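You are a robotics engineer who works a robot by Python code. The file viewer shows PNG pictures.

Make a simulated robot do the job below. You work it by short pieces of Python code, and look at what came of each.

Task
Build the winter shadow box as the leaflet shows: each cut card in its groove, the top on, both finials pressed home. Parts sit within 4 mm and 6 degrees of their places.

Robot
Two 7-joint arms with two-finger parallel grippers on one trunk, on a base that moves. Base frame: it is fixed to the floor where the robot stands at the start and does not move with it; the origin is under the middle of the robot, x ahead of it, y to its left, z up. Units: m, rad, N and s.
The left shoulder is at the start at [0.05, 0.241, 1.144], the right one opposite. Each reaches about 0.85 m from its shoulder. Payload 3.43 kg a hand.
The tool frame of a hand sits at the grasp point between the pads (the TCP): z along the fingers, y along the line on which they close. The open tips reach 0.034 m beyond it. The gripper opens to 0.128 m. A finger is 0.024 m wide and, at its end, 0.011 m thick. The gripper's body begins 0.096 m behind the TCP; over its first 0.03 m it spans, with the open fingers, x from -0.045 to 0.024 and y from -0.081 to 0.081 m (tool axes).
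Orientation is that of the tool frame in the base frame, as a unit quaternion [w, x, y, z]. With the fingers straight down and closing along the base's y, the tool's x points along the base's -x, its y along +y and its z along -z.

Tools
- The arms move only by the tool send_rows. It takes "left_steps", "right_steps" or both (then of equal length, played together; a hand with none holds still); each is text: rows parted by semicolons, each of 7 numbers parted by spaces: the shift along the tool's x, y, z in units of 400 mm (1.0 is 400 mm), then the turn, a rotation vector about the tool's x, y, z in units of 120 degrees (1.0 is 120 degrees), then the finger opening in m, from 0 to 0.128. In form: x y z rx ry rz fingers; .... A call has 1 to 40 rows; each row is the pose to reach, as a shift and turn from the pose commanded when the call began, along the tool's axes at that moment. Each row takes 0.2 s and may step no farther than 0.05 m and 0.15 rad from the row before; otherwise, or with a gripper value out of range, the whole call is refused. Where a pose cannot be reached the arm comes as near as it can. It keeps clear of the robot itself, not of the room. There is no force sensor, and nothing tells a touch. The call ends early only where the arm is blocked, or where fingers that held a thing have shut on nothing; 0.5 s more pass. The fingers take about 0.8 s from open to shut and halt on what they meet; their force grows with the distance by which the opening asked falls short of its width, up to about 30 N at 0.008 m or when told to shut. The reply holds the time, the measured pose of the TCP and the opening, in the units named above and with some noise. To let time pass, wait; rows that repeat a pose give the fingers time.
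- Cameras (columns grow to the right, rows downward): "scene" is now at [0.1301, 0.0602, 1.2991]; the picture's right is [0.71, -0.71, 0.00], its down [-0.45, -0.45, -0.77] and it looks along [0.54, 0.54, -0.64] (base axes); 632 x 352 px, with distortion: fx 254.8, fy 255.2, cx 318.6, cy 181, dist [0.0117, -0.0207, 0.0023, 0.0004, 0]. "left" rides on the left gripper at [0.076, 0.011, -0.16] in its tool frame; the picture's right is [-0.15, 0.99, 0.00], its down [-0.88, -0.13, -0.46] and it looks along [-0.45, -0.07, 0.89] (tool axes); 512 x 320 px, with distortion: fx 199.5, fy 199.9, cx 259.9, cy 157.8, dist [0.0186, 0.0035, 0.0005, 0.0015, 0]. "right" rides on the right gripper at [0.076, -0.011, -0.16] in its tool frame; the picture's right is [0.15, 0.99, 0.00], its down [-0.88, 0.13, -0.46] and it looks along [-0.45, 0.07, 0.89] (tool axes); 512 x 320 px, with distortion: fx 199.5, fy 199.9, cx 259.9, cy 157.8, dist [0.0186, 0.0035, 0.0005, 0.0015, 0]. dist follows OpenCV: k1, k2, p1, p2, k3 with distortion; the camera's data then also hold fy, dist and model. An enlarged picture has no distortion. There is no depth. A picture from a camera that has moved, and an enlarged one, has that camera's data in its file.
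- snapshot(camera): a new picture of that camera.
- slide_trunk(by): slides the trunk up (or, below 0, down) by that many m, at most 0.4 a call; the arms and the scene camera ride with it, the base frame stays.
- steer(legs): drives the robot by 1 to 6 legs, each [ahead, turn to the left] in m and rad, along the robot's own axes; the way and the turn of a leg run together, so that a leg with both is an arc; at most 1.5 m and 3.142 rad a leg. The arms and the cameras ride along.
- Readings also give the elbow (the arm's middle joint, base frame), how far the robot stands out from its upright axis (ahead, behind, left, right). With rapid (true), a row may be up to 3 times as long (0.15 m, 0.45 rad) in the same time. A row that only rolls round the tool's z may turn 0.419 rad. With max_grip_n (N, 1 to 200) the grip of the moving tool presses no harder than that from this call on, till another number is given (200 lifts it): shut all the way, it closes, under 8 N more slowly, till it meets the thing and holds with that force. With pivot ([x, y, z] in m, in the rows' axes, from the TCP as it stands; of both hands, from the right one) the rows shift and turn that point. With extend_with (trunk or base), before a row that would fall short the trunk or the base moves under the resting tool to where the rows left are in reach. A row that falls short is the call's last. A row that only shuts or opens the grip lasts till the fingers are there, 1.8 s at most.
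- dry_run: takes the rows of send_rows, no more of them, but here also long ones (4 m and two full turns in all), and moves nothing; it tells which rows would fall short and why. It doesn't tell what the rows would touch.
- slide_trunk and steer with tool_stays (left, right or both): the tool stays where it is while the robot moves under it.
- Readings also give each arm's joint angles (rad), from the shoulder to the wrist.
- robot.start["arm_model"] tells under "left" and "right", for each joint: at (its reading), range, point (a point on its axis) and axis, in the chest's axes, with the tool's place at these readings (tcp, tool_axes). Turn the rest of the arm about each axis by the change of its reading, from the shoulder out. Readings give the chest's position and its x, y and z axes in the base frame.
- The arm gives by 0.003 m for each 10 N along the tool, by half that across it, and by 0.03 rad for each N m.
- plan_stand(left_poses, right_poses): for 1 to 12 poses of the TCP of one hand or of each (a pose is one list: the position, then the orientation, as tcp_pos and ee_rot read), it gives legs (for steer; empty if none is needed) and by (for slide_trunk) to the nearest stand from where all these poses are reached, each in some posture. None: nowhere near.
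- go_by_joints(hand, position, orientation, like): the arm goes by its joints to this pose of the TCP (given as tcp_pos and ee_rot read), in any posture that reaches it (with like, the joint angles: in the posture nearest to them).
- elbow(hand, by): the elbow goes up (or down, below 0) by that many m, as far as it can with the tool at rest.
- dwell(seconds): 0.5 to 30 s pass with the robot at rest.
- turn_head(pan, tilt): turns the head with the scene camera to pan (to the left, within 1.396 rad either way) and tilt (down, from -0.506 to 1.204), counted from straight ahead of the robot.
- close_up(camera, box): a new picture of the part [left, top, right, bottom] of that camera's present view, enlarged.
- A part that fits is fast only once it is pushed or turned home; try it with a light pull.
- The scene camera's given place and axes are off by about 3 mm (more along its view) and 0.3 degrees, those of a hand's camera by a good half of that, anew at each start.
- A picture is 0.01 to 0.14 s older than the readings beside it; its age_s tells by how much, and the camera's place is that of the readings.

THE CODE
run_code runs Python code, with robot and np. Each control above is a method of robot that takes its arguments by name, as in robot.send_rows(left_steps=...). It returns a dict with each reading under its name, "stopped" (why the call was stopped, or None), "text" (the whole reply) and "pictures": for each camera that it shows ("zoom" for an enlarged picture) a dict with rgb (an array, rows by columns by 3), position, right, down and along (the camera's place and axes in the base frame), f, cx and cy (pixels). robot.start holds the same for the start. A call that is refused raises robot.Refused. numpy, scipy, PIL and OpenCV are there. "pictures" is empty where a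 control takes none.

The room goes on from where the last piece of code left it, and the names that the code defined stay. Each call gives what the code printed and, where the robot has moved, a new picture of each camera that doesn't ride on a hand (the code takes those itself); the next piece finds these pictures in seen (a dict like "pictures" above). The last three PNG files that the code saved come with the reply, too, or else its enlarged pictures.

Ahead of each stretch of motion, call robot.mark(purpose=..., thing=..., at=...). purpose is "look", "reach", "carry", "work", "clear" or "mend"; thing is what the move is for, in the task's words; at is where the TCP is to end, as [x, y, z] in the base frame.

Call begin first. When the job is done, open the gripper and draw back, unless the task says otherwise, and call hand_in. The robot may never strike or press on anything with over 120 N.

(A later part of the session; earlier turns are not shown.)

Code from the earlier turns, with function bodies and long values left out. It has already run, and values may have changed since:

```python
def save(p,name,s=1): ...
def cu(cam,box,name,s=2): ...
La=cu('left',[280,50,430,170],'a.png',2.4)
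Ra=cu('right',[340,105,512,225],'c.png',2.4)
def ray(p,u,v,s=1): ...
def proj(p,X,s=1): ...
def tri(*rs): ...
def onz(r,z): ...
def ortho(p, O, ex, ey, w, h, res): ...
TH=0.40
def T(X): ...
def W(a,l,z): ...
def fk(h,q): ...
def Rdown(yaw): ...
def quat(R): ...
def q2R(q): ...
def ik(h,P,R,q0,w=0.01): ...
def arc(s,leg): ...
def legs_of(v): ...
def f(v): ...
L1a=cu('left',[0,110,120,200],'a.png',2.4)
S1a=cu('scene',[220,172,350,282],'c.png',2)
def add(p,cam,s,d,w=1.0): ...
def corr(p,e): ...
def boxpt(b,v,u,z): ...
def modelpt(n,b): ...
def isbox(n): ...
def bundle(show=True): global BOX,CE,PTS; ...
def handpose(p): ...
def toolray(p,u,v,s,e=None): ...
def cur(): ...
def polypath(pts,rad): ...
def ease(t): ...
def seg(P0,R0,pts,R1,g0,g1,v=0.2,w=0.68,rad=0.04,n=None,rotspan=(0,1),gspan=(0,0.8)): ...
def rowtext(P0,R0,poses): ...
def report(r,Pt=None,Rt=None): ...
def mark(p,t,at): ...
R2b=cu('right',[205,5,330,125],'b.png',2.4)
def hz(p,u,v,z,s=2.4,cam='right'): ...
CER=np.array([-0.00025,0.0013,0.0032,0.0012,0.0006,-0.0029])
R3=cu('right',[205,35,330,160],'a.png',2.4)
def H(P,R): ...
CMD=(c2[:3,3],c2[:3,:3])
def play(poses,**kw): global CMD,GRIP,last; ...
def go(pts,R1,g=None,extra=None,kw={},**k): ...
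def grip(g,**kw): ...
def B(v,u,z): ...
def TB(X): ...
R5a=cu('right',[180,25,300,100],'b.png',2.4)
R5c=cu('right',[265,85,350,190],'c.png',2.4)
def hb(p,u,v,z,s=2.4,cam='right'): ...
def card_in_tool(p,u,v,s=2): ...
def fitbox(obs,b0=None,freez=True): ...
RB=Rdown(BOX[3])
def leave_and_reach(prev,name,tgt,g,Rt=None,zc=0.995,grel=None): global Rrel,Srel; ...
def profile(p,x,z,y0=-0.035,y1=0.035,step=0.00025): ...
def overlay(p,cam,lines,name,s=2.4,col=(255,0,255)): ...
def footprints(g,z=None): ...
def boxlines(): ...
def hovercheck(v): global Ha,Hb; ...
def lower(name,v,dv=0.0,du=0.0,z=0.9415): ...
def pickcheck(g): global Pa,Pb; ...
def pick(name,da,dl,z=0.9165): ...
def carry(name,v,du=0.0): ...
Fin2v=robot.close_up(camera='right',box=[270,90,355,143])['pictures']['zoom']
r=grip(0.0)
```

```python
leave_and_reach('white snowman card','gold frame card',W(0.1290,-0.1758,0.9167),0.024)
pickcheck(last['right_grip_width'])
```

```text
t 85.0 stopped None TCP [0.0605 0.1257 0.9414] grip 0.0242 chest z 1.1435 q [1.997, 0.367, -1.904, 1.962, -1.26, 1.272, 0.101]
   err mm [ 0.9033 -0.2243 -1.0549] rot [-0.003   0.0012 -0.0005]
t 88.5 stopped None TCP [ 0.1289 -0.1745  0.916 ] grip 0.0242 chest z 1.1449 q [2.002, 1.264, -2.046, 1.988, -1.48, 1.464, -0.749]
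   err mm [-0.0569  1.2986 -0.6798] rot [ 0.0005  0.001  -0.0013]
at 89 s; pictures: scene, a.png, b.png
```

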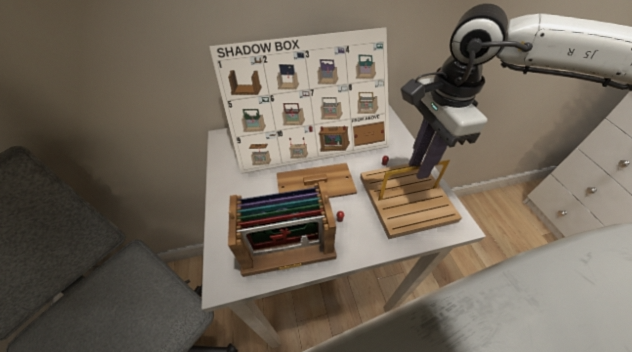

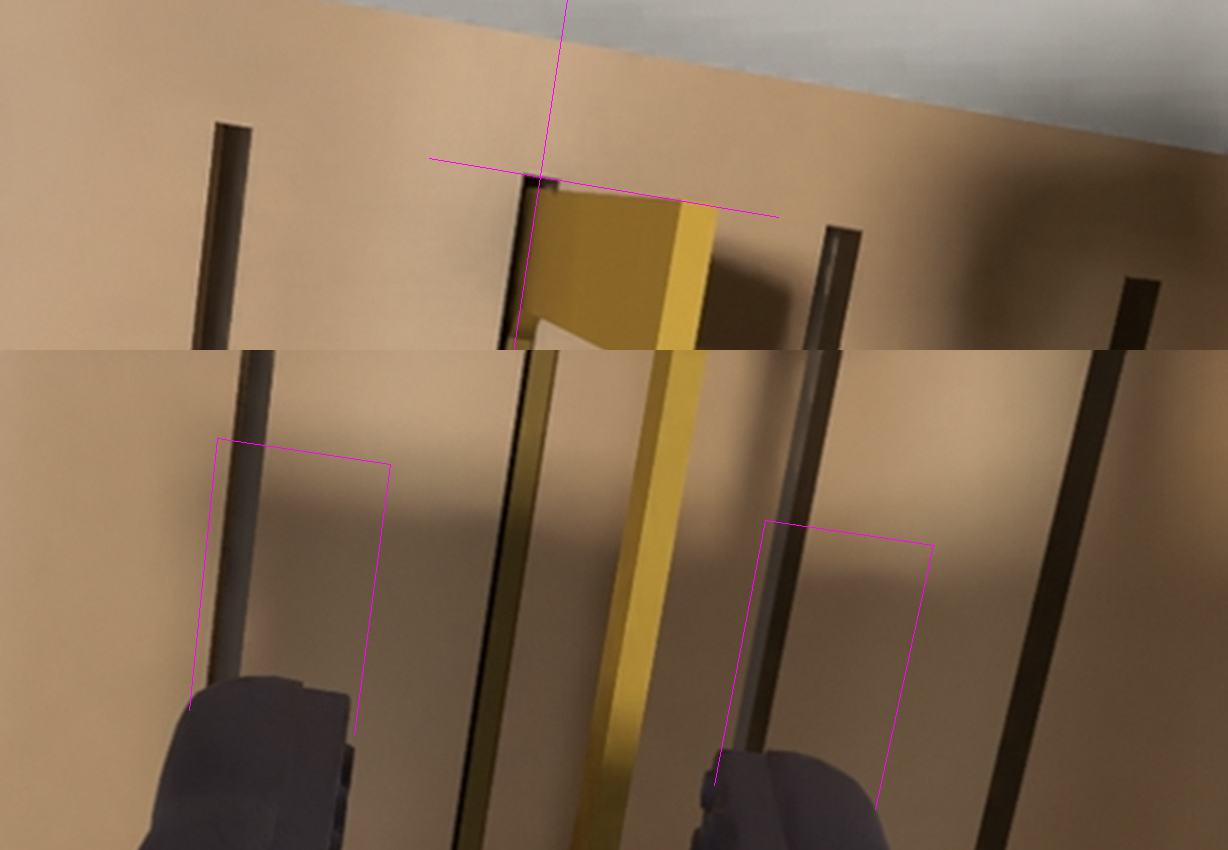

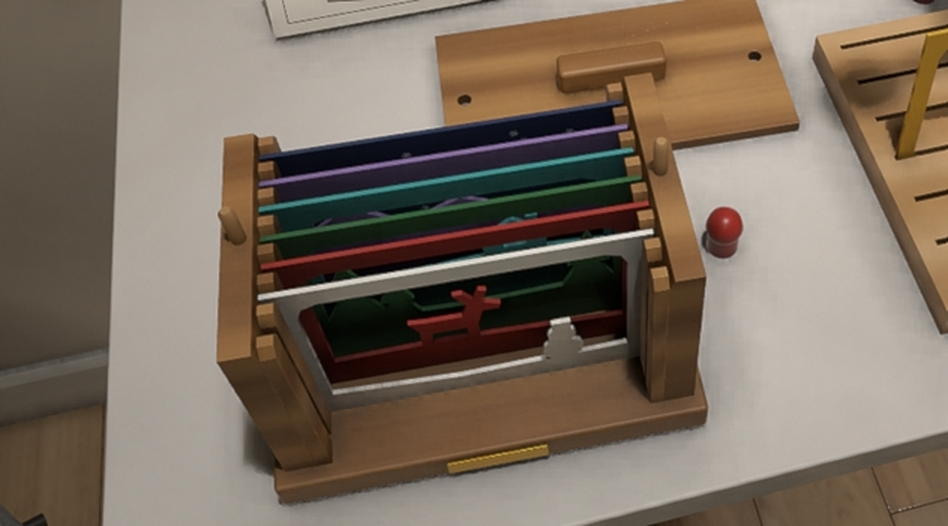

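```python
r=grip(0.0)
if r['right_grip_width']>0.0004:
    carry('gold frame card',-0.039,-0.0006); hovercheck(-0.039)
```

```text
t 89.3 stopped None TCP [ 0.129  -0.1744  0.916 ] grip 0.0009 chest z 1.1449 q [2.002, 1.264, -2.046, 1.988, -1.48, 1.464, -0.749]
   err mm [ 0.0041  1.3914 -0.6786] rot [ 0.0003  0.001  -0.0012]
t 93.7 stopped None TCP [0.0467 0.1273 1.0454] grip 0.0009 chest z 1.1433 q [2.218, 0.379, -1.81, 1.899, -0.991, 1.415, 0.021]
   err mm [ 0.0576  0.9876 -1.5588] rot [-0.0001  0.0021  0.001 ]
bottom corners [array([-0.0385,  0.076 ,  0.9152]), array([-0.0387, -0.074 ,  0.9149])] TCP [-0.0386  0.0007  1.0454]
at 94 s; pictures: scene, a.png, b.png
```

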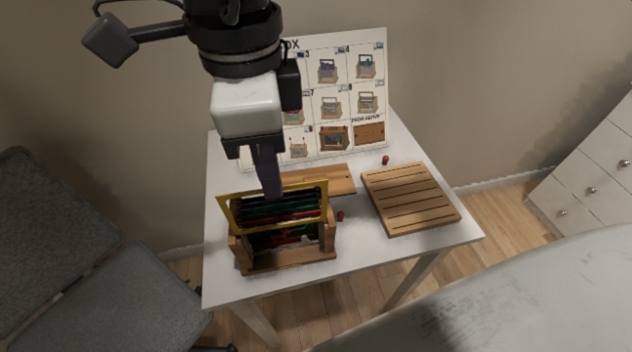

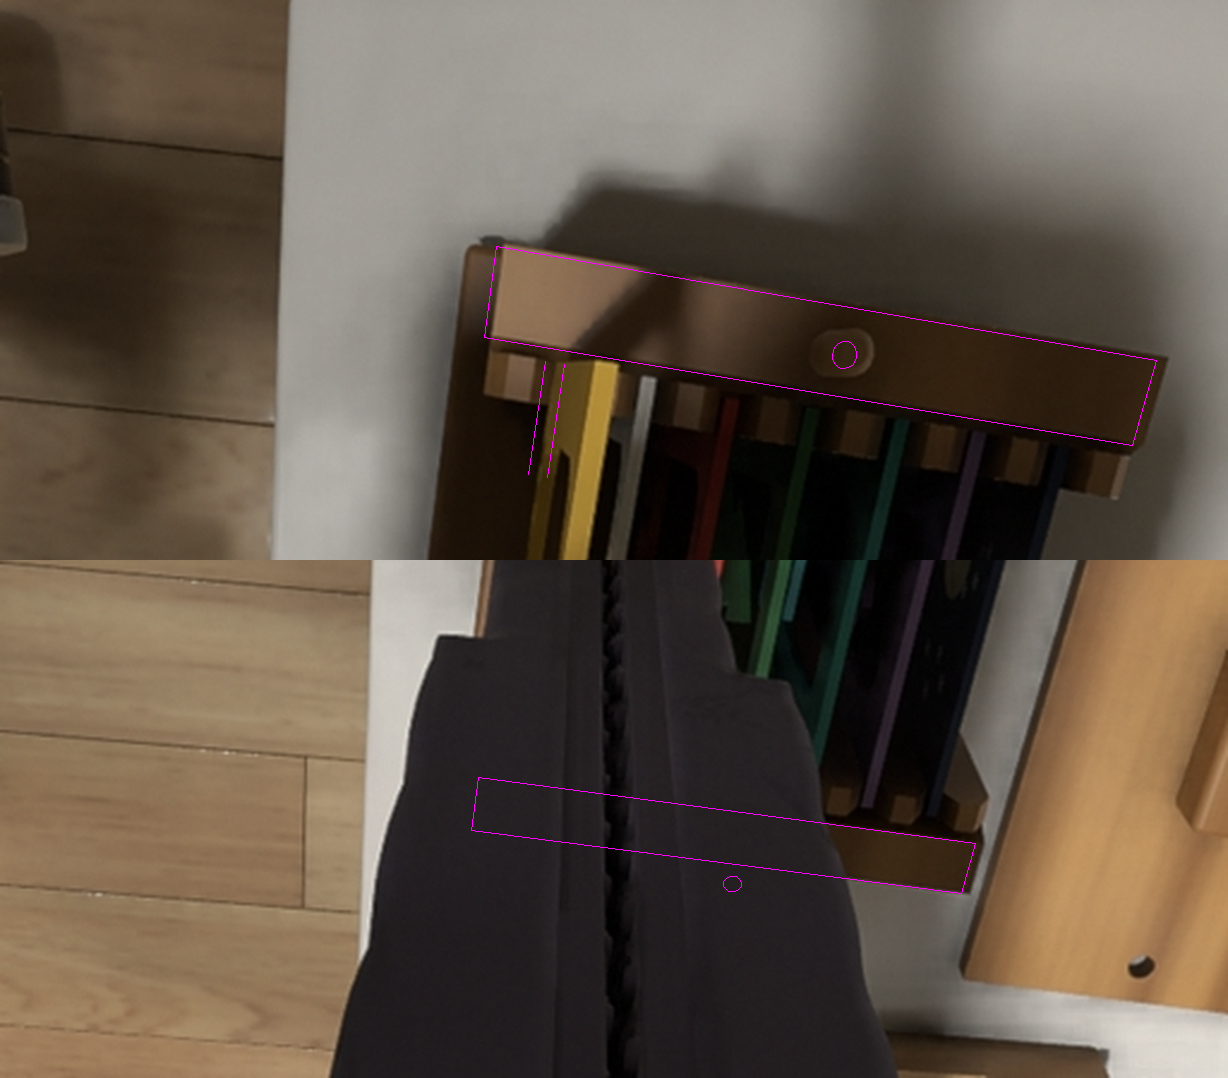

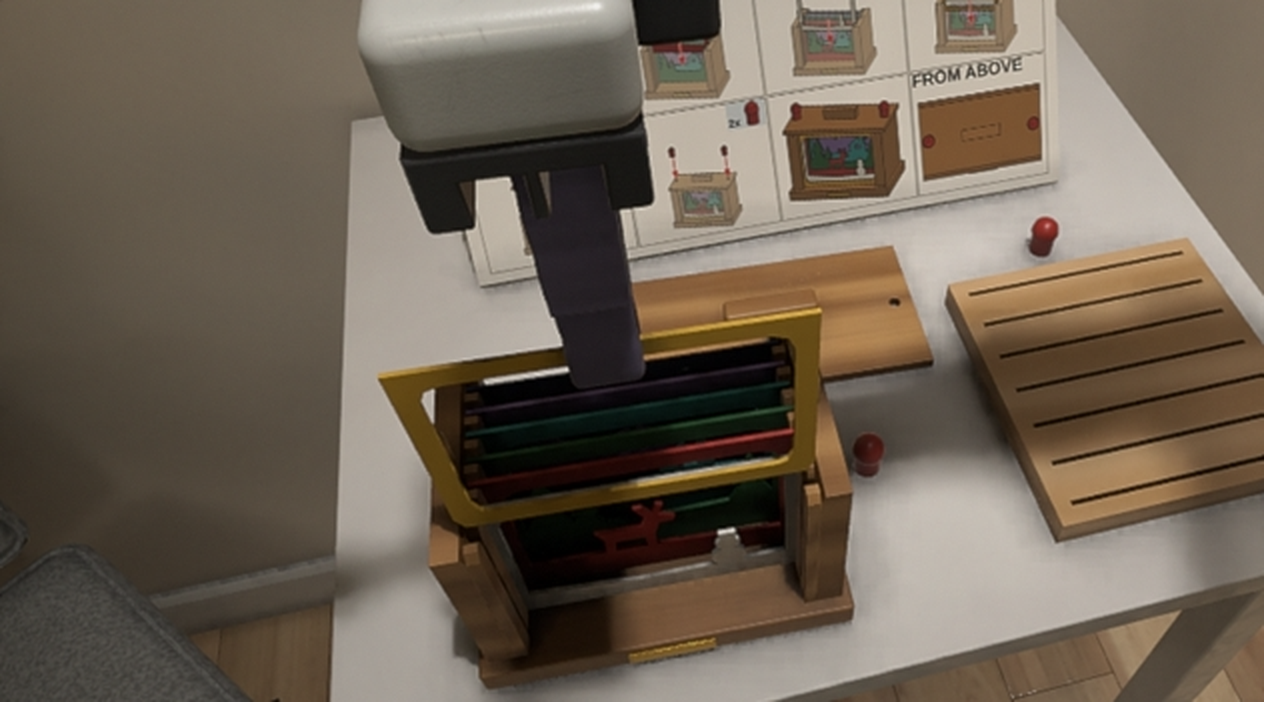

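```python
lower('gold frame card',-0.039,0.0004,-0.0002,z=0.9422)
Lh=cu('right',[310,100,420,200],'b.png',2.4)
Ls=cu('scene',[295,150,400,225],'c.png',2)
```

```text
t 96.3 stopped None TCP [0.0458 0.1258 0.9403] grip 0.0009 chest z 1.1437 q [2.065, 0.344, -1.965, 2.002, -1.213, 1.203, 0.117]
   err mm [-1.2559 -0.3396 -1.8552] rot [0.001  0.0019 0.001 ]
[-0.0394 -0.0009  0.9403]
at 96 s; pictures: scene, a.png, b.png, c.png
```

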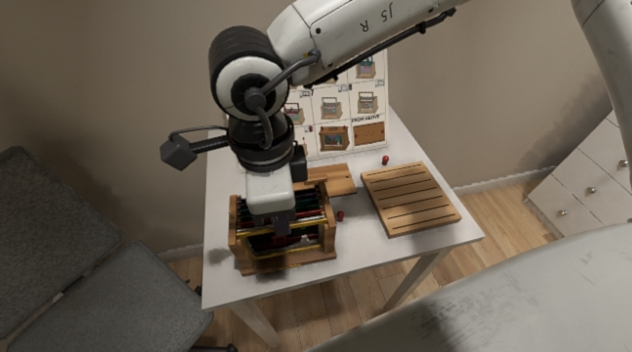

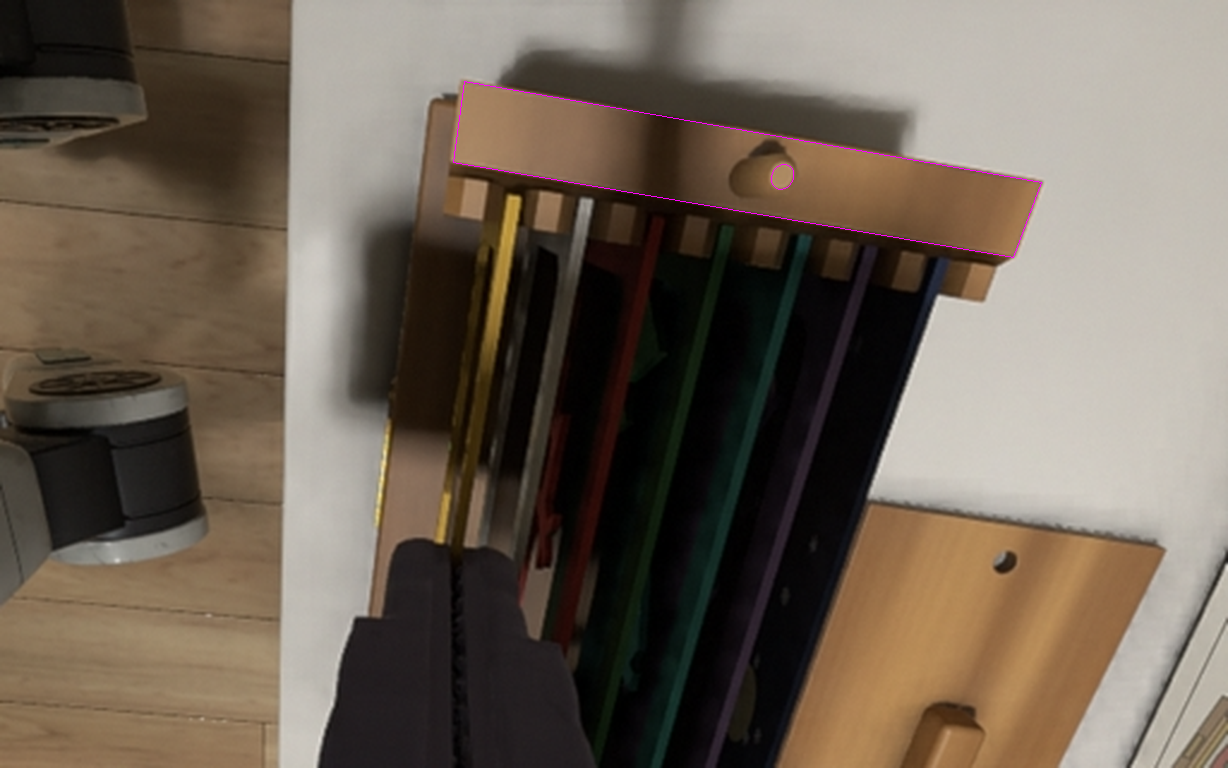

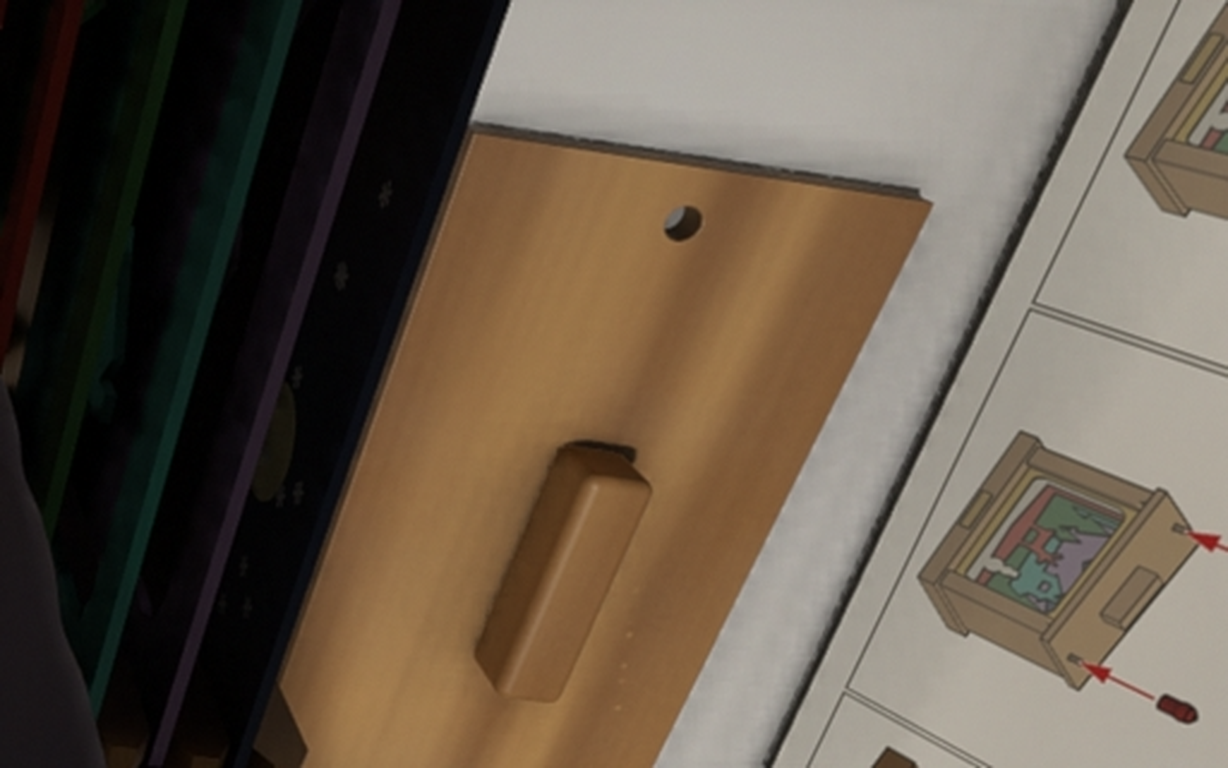

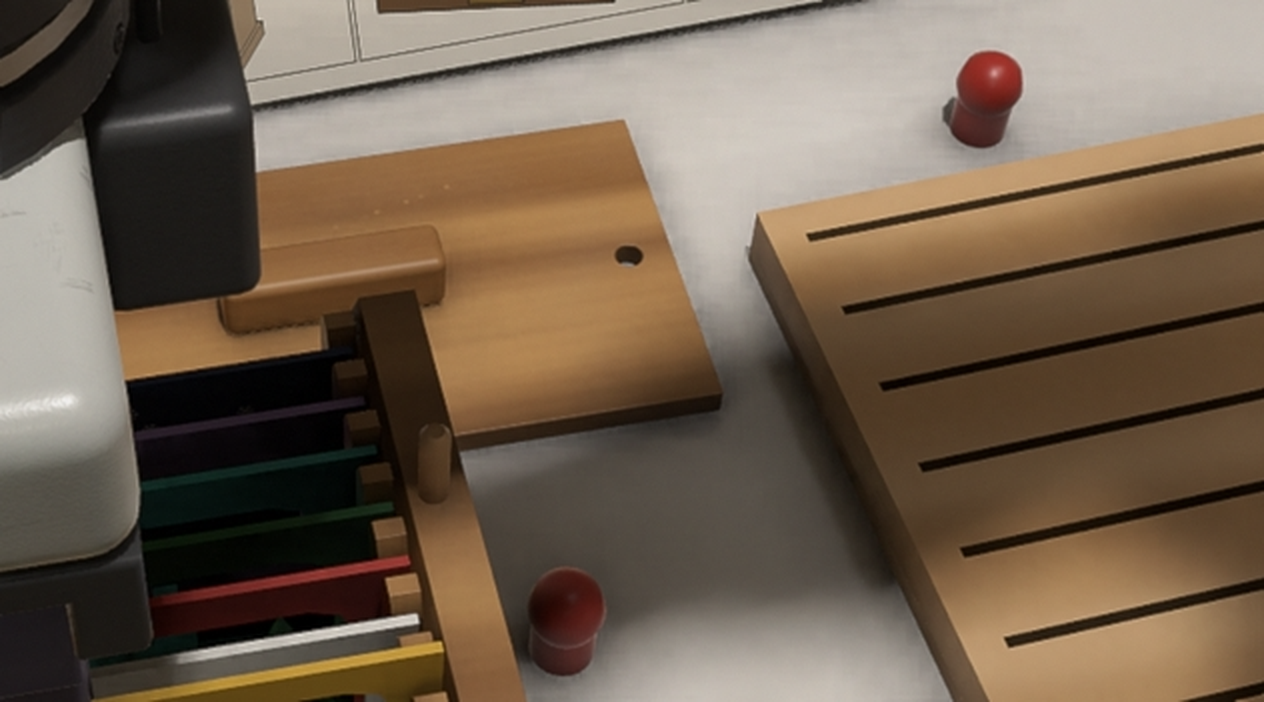

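```python
cR=lambda p:corr(p,CER); cS=lambda p:corr(p,CE['scene']); cL=lambda p:corr(p,CE['left'])
for n,rs in dict(hFL=[ray(cR(Lh),590,477,2.4),ray(cS(Ls),220,299,2),ray(cL(L1a),464,637,2.4)],hBR=[ray(cR(Lh),557,703,2.4),ray(cS(Ls),437,224,2),ray(cL(L1a),305,667,2.4)],
   holeL=[ray(cR(Lh),683,223,2.4),ray(cS(S1a),618,96,2),ray(cR(R5c),635,161,2.4),ray(cL(L1a),673,630,2.4)],holeR=[ray(cR(R2b),729,75,2.4),ray(cS(Ls),628,256,2),ray(cR(R5c),505,650,2.4)],
   fin2=[ray(cS(Ls),990,82,2),ray(cR(R3),754,505,2.4)],fin1=[ray(cS(Ls),567,607,2),ray(cL(La),239,605,2.4),ray(cR(Ra),677,411,2.4)]).items():
    X,e=tri(*rs); print(n,T(X),e)
print('hole d',np.linalg.norm(hz(R2b,710,73,.786)-hz(R2b,749,77,.786)))
print('peg d',np.linalg.norm(hb(R5a,592,151,.922)-hb(R5a,614,204,.922)))
print('lid edge',hz(Ls,721,393,.786,2,'scene'),[hz(Ls,720,408,z,2,'scene') for z in (.776,.778,.78)])
print('finial d',np.linalg.norm(hz(R3,713,503,.802)-hz(R3,795,507,.802)), np.linalg.norm(hz(Ls,951,126,.78,2,'scene')-hz(Ls,1005,128,.78,2,'scene')))
print('finial base',[hz(Ls,978,126,z,2,'scene') for z in (.776,.78)],[hz(Ls,562,648,z,2,'scene') for z in (.776,.78)])
f1=cu('scene',[355,143,415,176],'a.png',2)
f2=cu('right',[385,160,445,200],'b.png',2.4)
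save(Fin2v,'c.png',2.4)
```

```text
hFL [0.2202 0.0582 0.8051] [0.0005 0.0002 0.0004]
hBR [ 0.2331 -0.0036  0.8027] [0.0008 0.0004 0.0005]
holeL [0.2306 0.1102 0.7879] [0.0004 0.0008 0.0004 0.0002]
holeR [ 0.2218 -0.0556  0.7865] [0.0003 0.0005 0.0005]
fin2 [ 0.2485 -0.171   0.7996] [0.0006 0.0006]
fin1 [ 0.1122 -0.0026  0.7985] [0.0003 0.0004 0.0002]
hole d 0.008016864279915421
peg d 0.006045604662699978
lid edge [ 0.1719 -0.0648  0.786 ] [array([ 0.1741, -0.0665,  0.776 ]), array([ 0.1728, -0.0658,  0.778 ]), array([ 0.1714, -0.0651,  0.78  ])]
finial d 0.0184399794942196 0.01561305325521459
finial base [array([ 0.2528, -0.1748,  0.776 ]), array([ 0.2494, -0.1725,  0.78  ])] [array([ 0.1141, -0.0038,  0.776 ]), array([ 0.1118, -0.0028,  0.78  ])]
at 96 s; pictures: a.png, b.png, c.png
```

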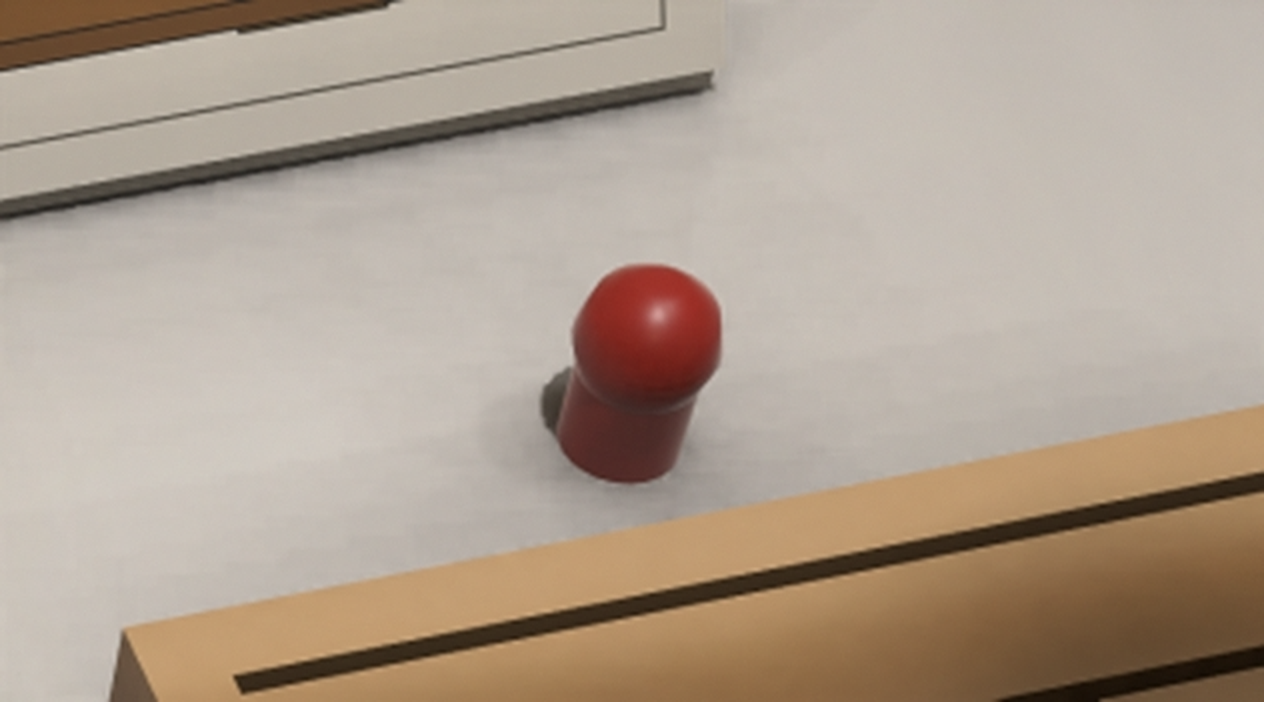

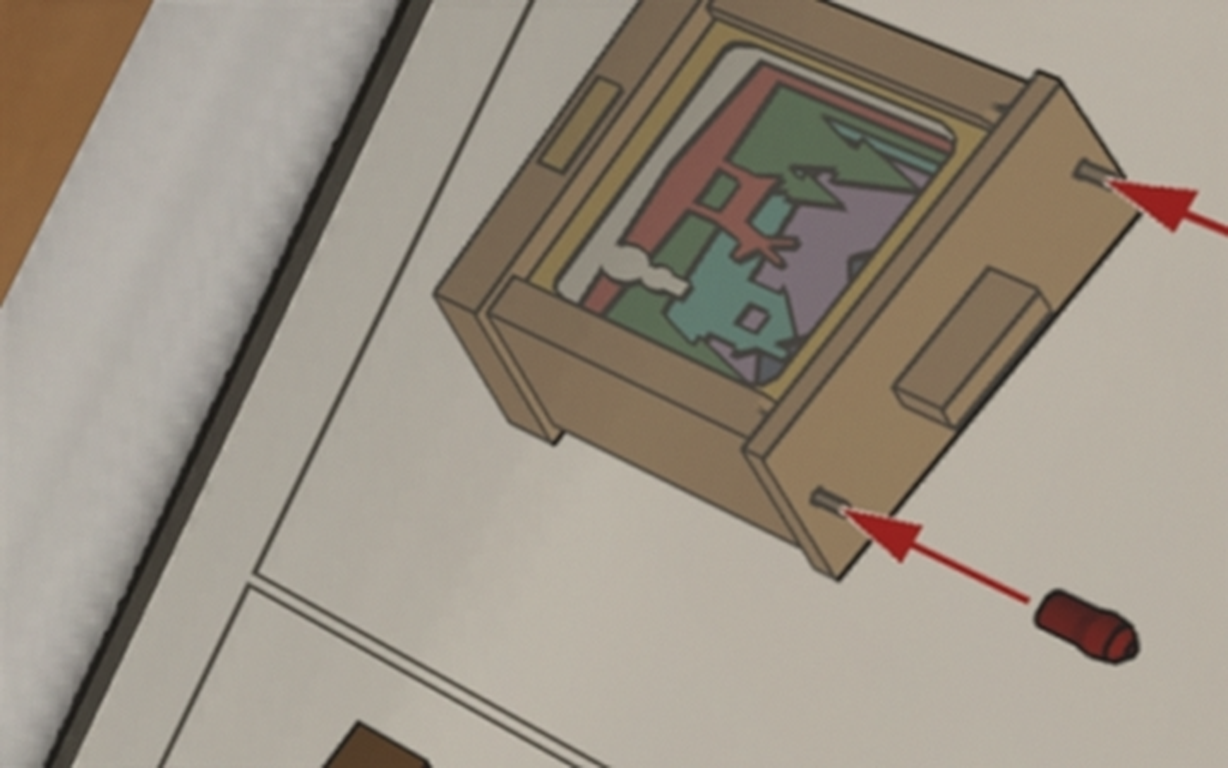

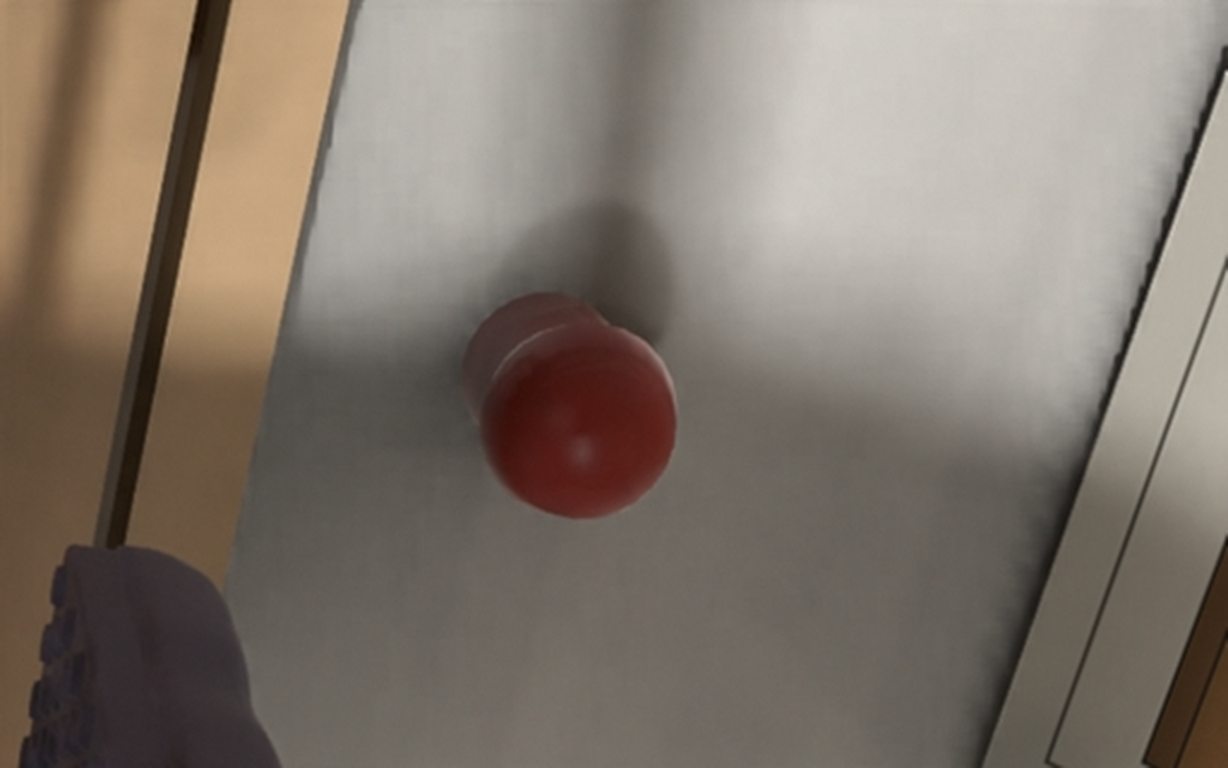

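```python
RL=Rdown(TH-0.056)
tgt=W(0.2270,0.0270,0.8255)
mark('clear','gold frame card',CMD[0])
grip(0.02)
p1=CMD[0].copy(); p1[2]=0.975; p2=tgt.copy(); p2[2]=0.975
mark('reach','the top',tgt)
go([p1,p2,tgt],RL,g=0.04,v=0.18,rad=[(0.03,0.04),(0.08,0.09)],rotspan=(0.1,0.85))
T1=robot.snapshot(camera='right')['pictures']['right']
T1a=cu('right',[215,28,325,90],'a.png',2.4)
T1b=cu('right',[205,95,325,200],'b.png',2.4)
S9=cu('scene',[220,165,350,282],'c.png',2)
```

```text
t 97.0 stopped None TCP [0.0456 0.1257 0.9402] grip 0.0197 chest z 1.1437 q [2.065, 0.344, -1.965, 2.004, -1.213, 1.203, 0.117]
   err mm [-1.4466 -0.4517 -2.0296] rot [0.0014 0.0015 0.0009]
t 100.5 stopped None TCP [0.2258 0.0271 0.8266] grip 0.0399 chest z 1.1438 q [1.738, 0.48, -2.103, 1.45, -1.351, 1.143, -0.501]
   err mm [-1.2055  0.0582  1.0655] rot [ 0.0001  0.0004 -0.0021]
at 100 s; pictures: scene, a.png, b.png, c.png
```

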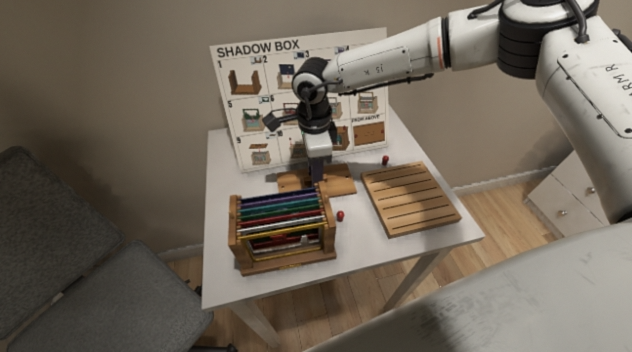

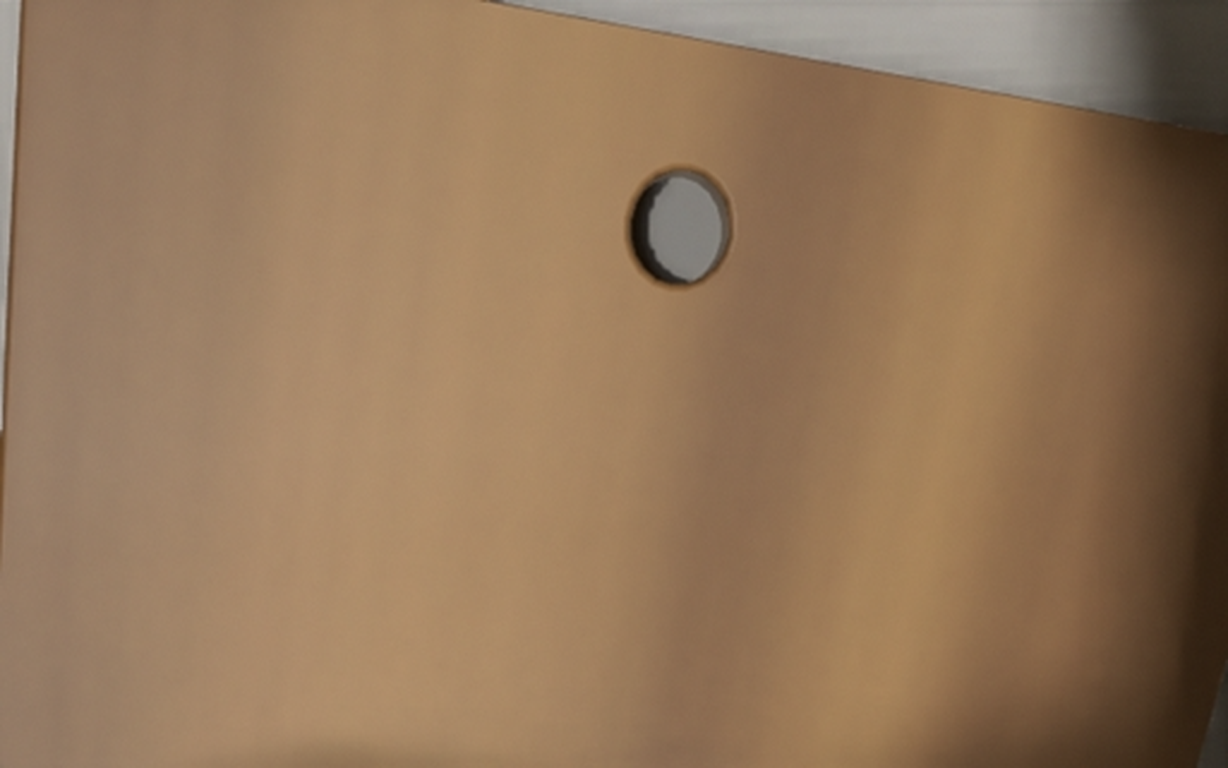

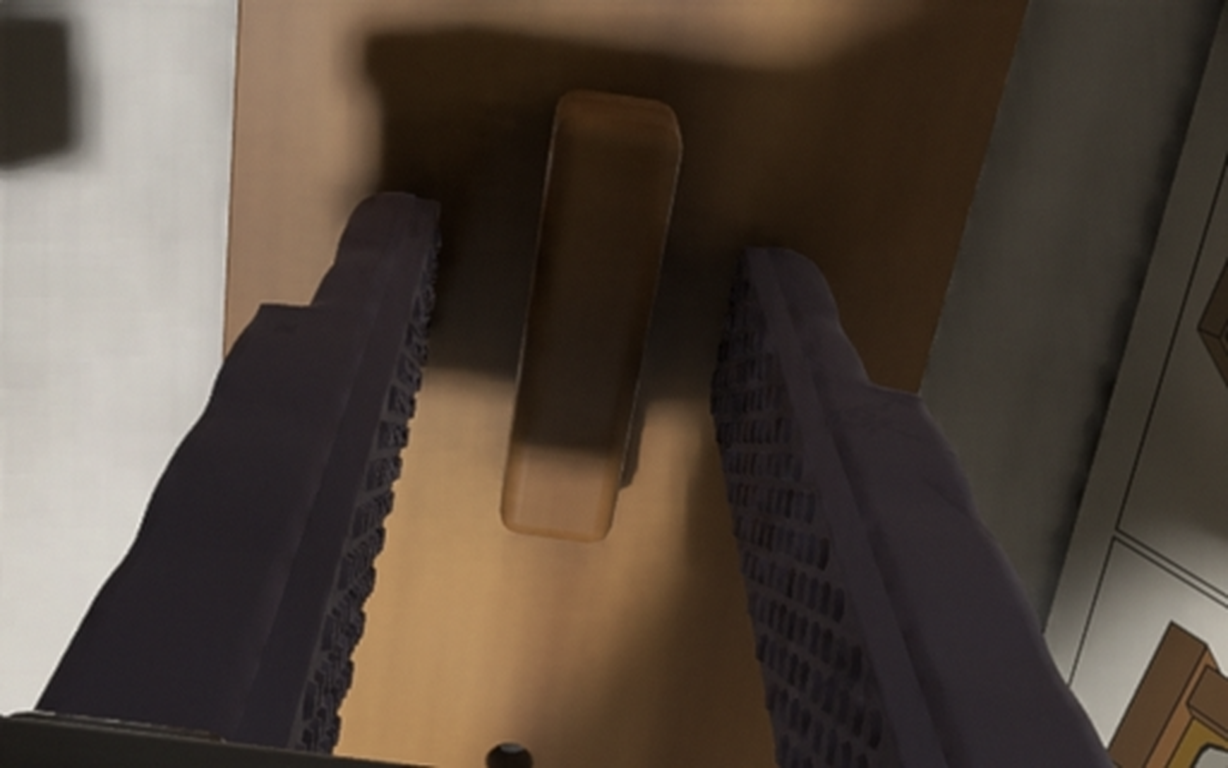

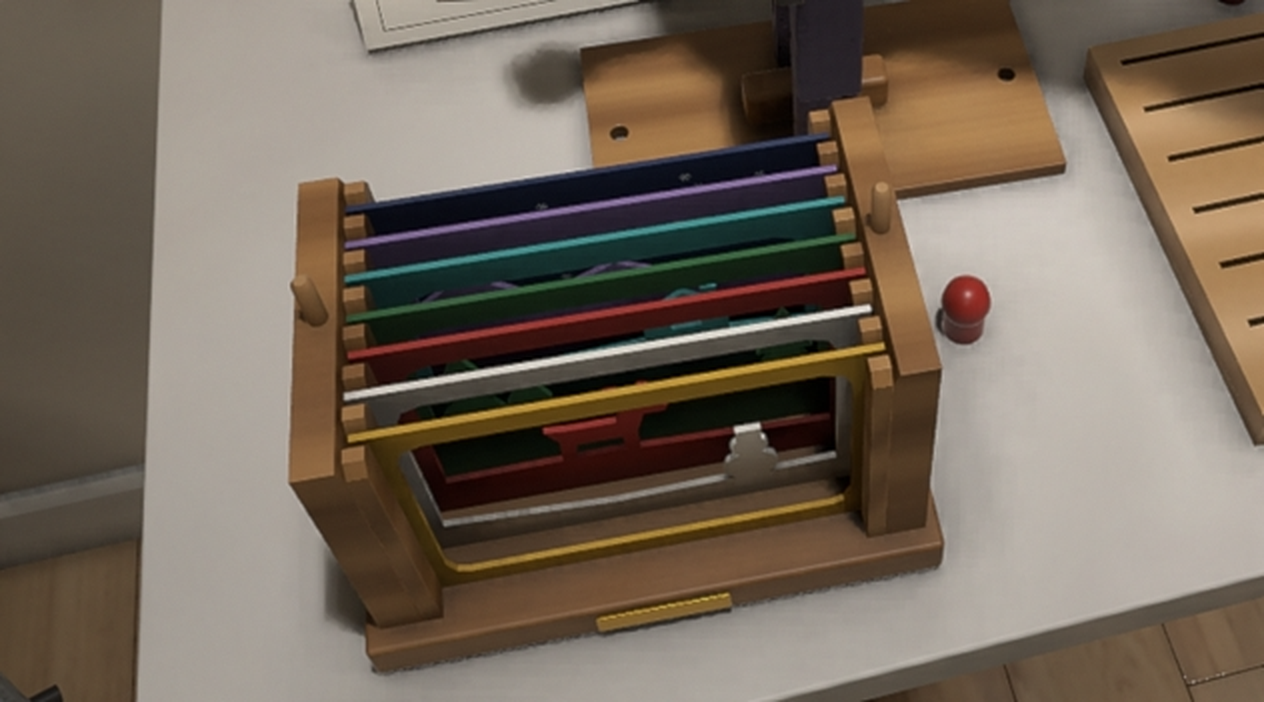

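```python
print('card tops',[hb(S9,u,v,.905,2,'scene')[:2] for u,v in [(346,210),(345,246),(345,281),(344,320),(348,358),(344,398),(349,439)]])
print('card tops',[hb(S9,u,v,.905,2,'scene')[:2] for u,v in [(830,136),(836,169),(843,201),(855,237),(864,271),(871,309),(885,348)]])
P,R=cur(); print(onz(toolray(T1a,681,227,2.4),P[2]-0.786),onz(toolray(T1b,509,760,2.4),P[2]-0.786))
tgt=CMD[0]-[0,0,0.003]
mark('reach','the top',tgt)
play([(tgt,RL,0.032),(tgt,RL,0.0)])
T2a=cu('right',[235,22,320,75],'a.png',2.4)
T2b=cu('right',[215,160,300,213],'b.png',2.4)
```

```text
card tops [array([0.0388, 0.075 ]), array([0.0254, 0.0752]), array([0.0128, 0.0751]), array([-0.0006,  0.0752]), array([-0.0136,  0.074 ]), array([-0.0263,  0.075 ]), array([-0.0393,  0.0736])]
card tops [array([ 0.0385, -0.0751]), array([ 0.0253, -0.0745]), array([ 0.0129, -0.0743]), array([-0.0008, -0.0752]), array([-0.0131, -0.0754]), array([-0.0263, -0.0748]), array([-0.0397, -0.076 ])]
[0.0829 0.0013 0.0406] [-0.0856  0.0007  0.0406]
t 101.3 stopped None TCP [0.2254 0.0282 0.8213] grip 0.0154 chest z 1.1438 q [1.733, 0.478, -2.105, 1.447, -1.353, 1.14, -0.501]
   err mm [-1.6326  1.1947 -1.1899] rot [-0.0001  0.0039 -0.0008]
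at 101 s; pictures: scene, a.png, b.png
```

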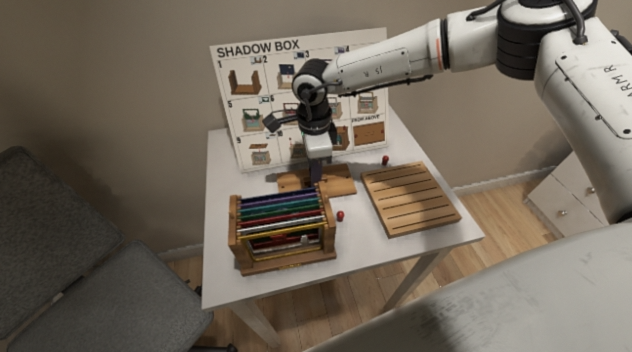

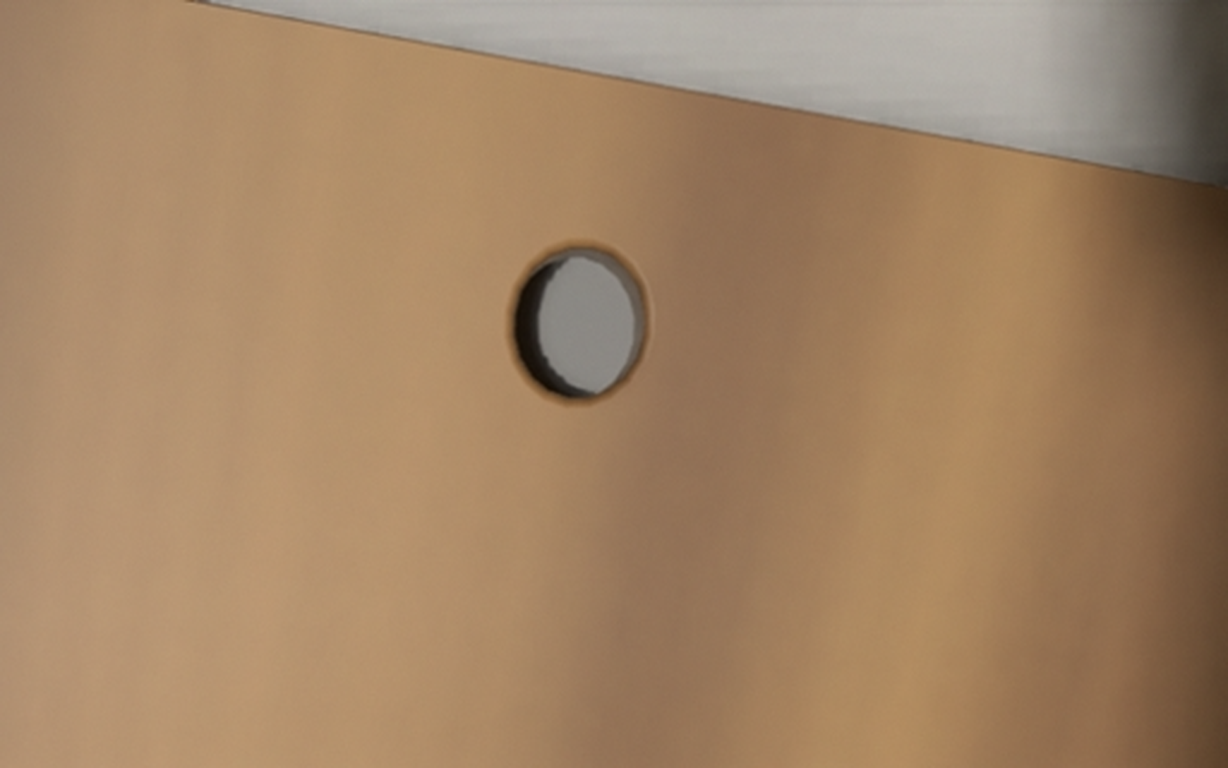

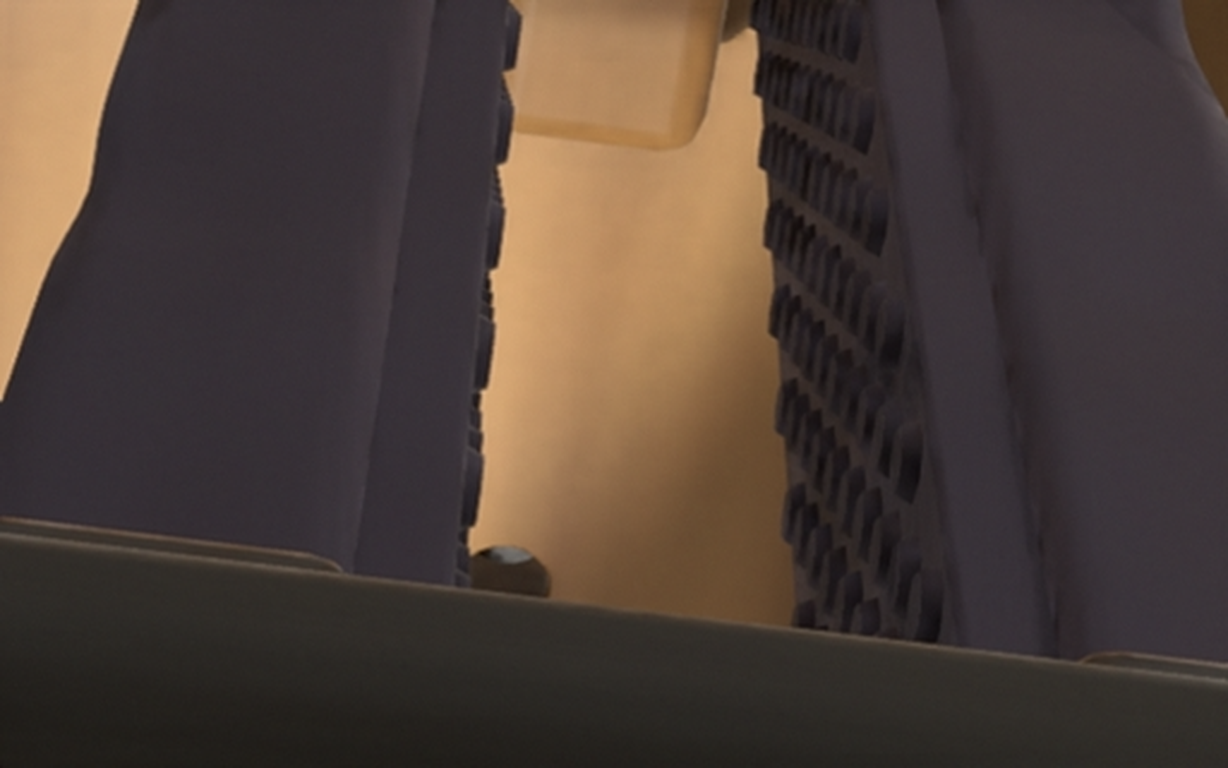

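```python
P,R=cur()
for dz in (P[2]-0.786,0.033,0.037): print(onz(toolray(T2a,581,323,2.4),dz),onz(toolray(T2b,507,577,2.4),dz))
tgt=B(0.0007,0.0002,0.976)
p1=CMD[0].copy(); p1[2]=0.995; p2=tgt.copy(); p2[2]=0.995
mark('carry','the top',B(0,0,0.947))
go([p1,p2,tgt],RB,v=0.16,rad=[(0.08,0.07),(0.06,0.017)])
def lidlook():
    global T3a,T3b,T3s,T3l
    T3a=robot.close_up(camera='right',box=[235,22,320,75])['pictures']['zoom']; overlay(T3a,'right',boxlines(),'a.png')
    T3b=robot.close_up(camera='right',box=[215,160,300,213])['pictures']['zoom']
    T3s=cu('scene',[210,160,360,282],'b.png',2)
    T3l=cu('left',[0,120,90,190],'c.png',2.4)
lidlook(); print(TB(cur()[0]))
```

```text
[0.0829 0.0002 0.0353] [-0.0829  0.0001  0.0353]
[0.0828 0.0001 0.033 ] [-0.0811 -0.0001  0.033 ]
[0.083  0.0003 0.037 ] [-0.0843  0.0002  0.037 ]
t 104.8 stopped None TCP [0.0851 0.1248 0.9755] grip 0.0154 chest z 1.1436 q [2.086, 0.363, -1.929, 1.861, -1.143, 1.3, -0.033]
   err mm [-0.7778  0.1323 -0.5067] rot [ 0.0003  0.0014 -0.0022]
[-0.0001  0.0003  0.9755]
at 105 s; pictures: scene, a.png, b.png, c.png
```

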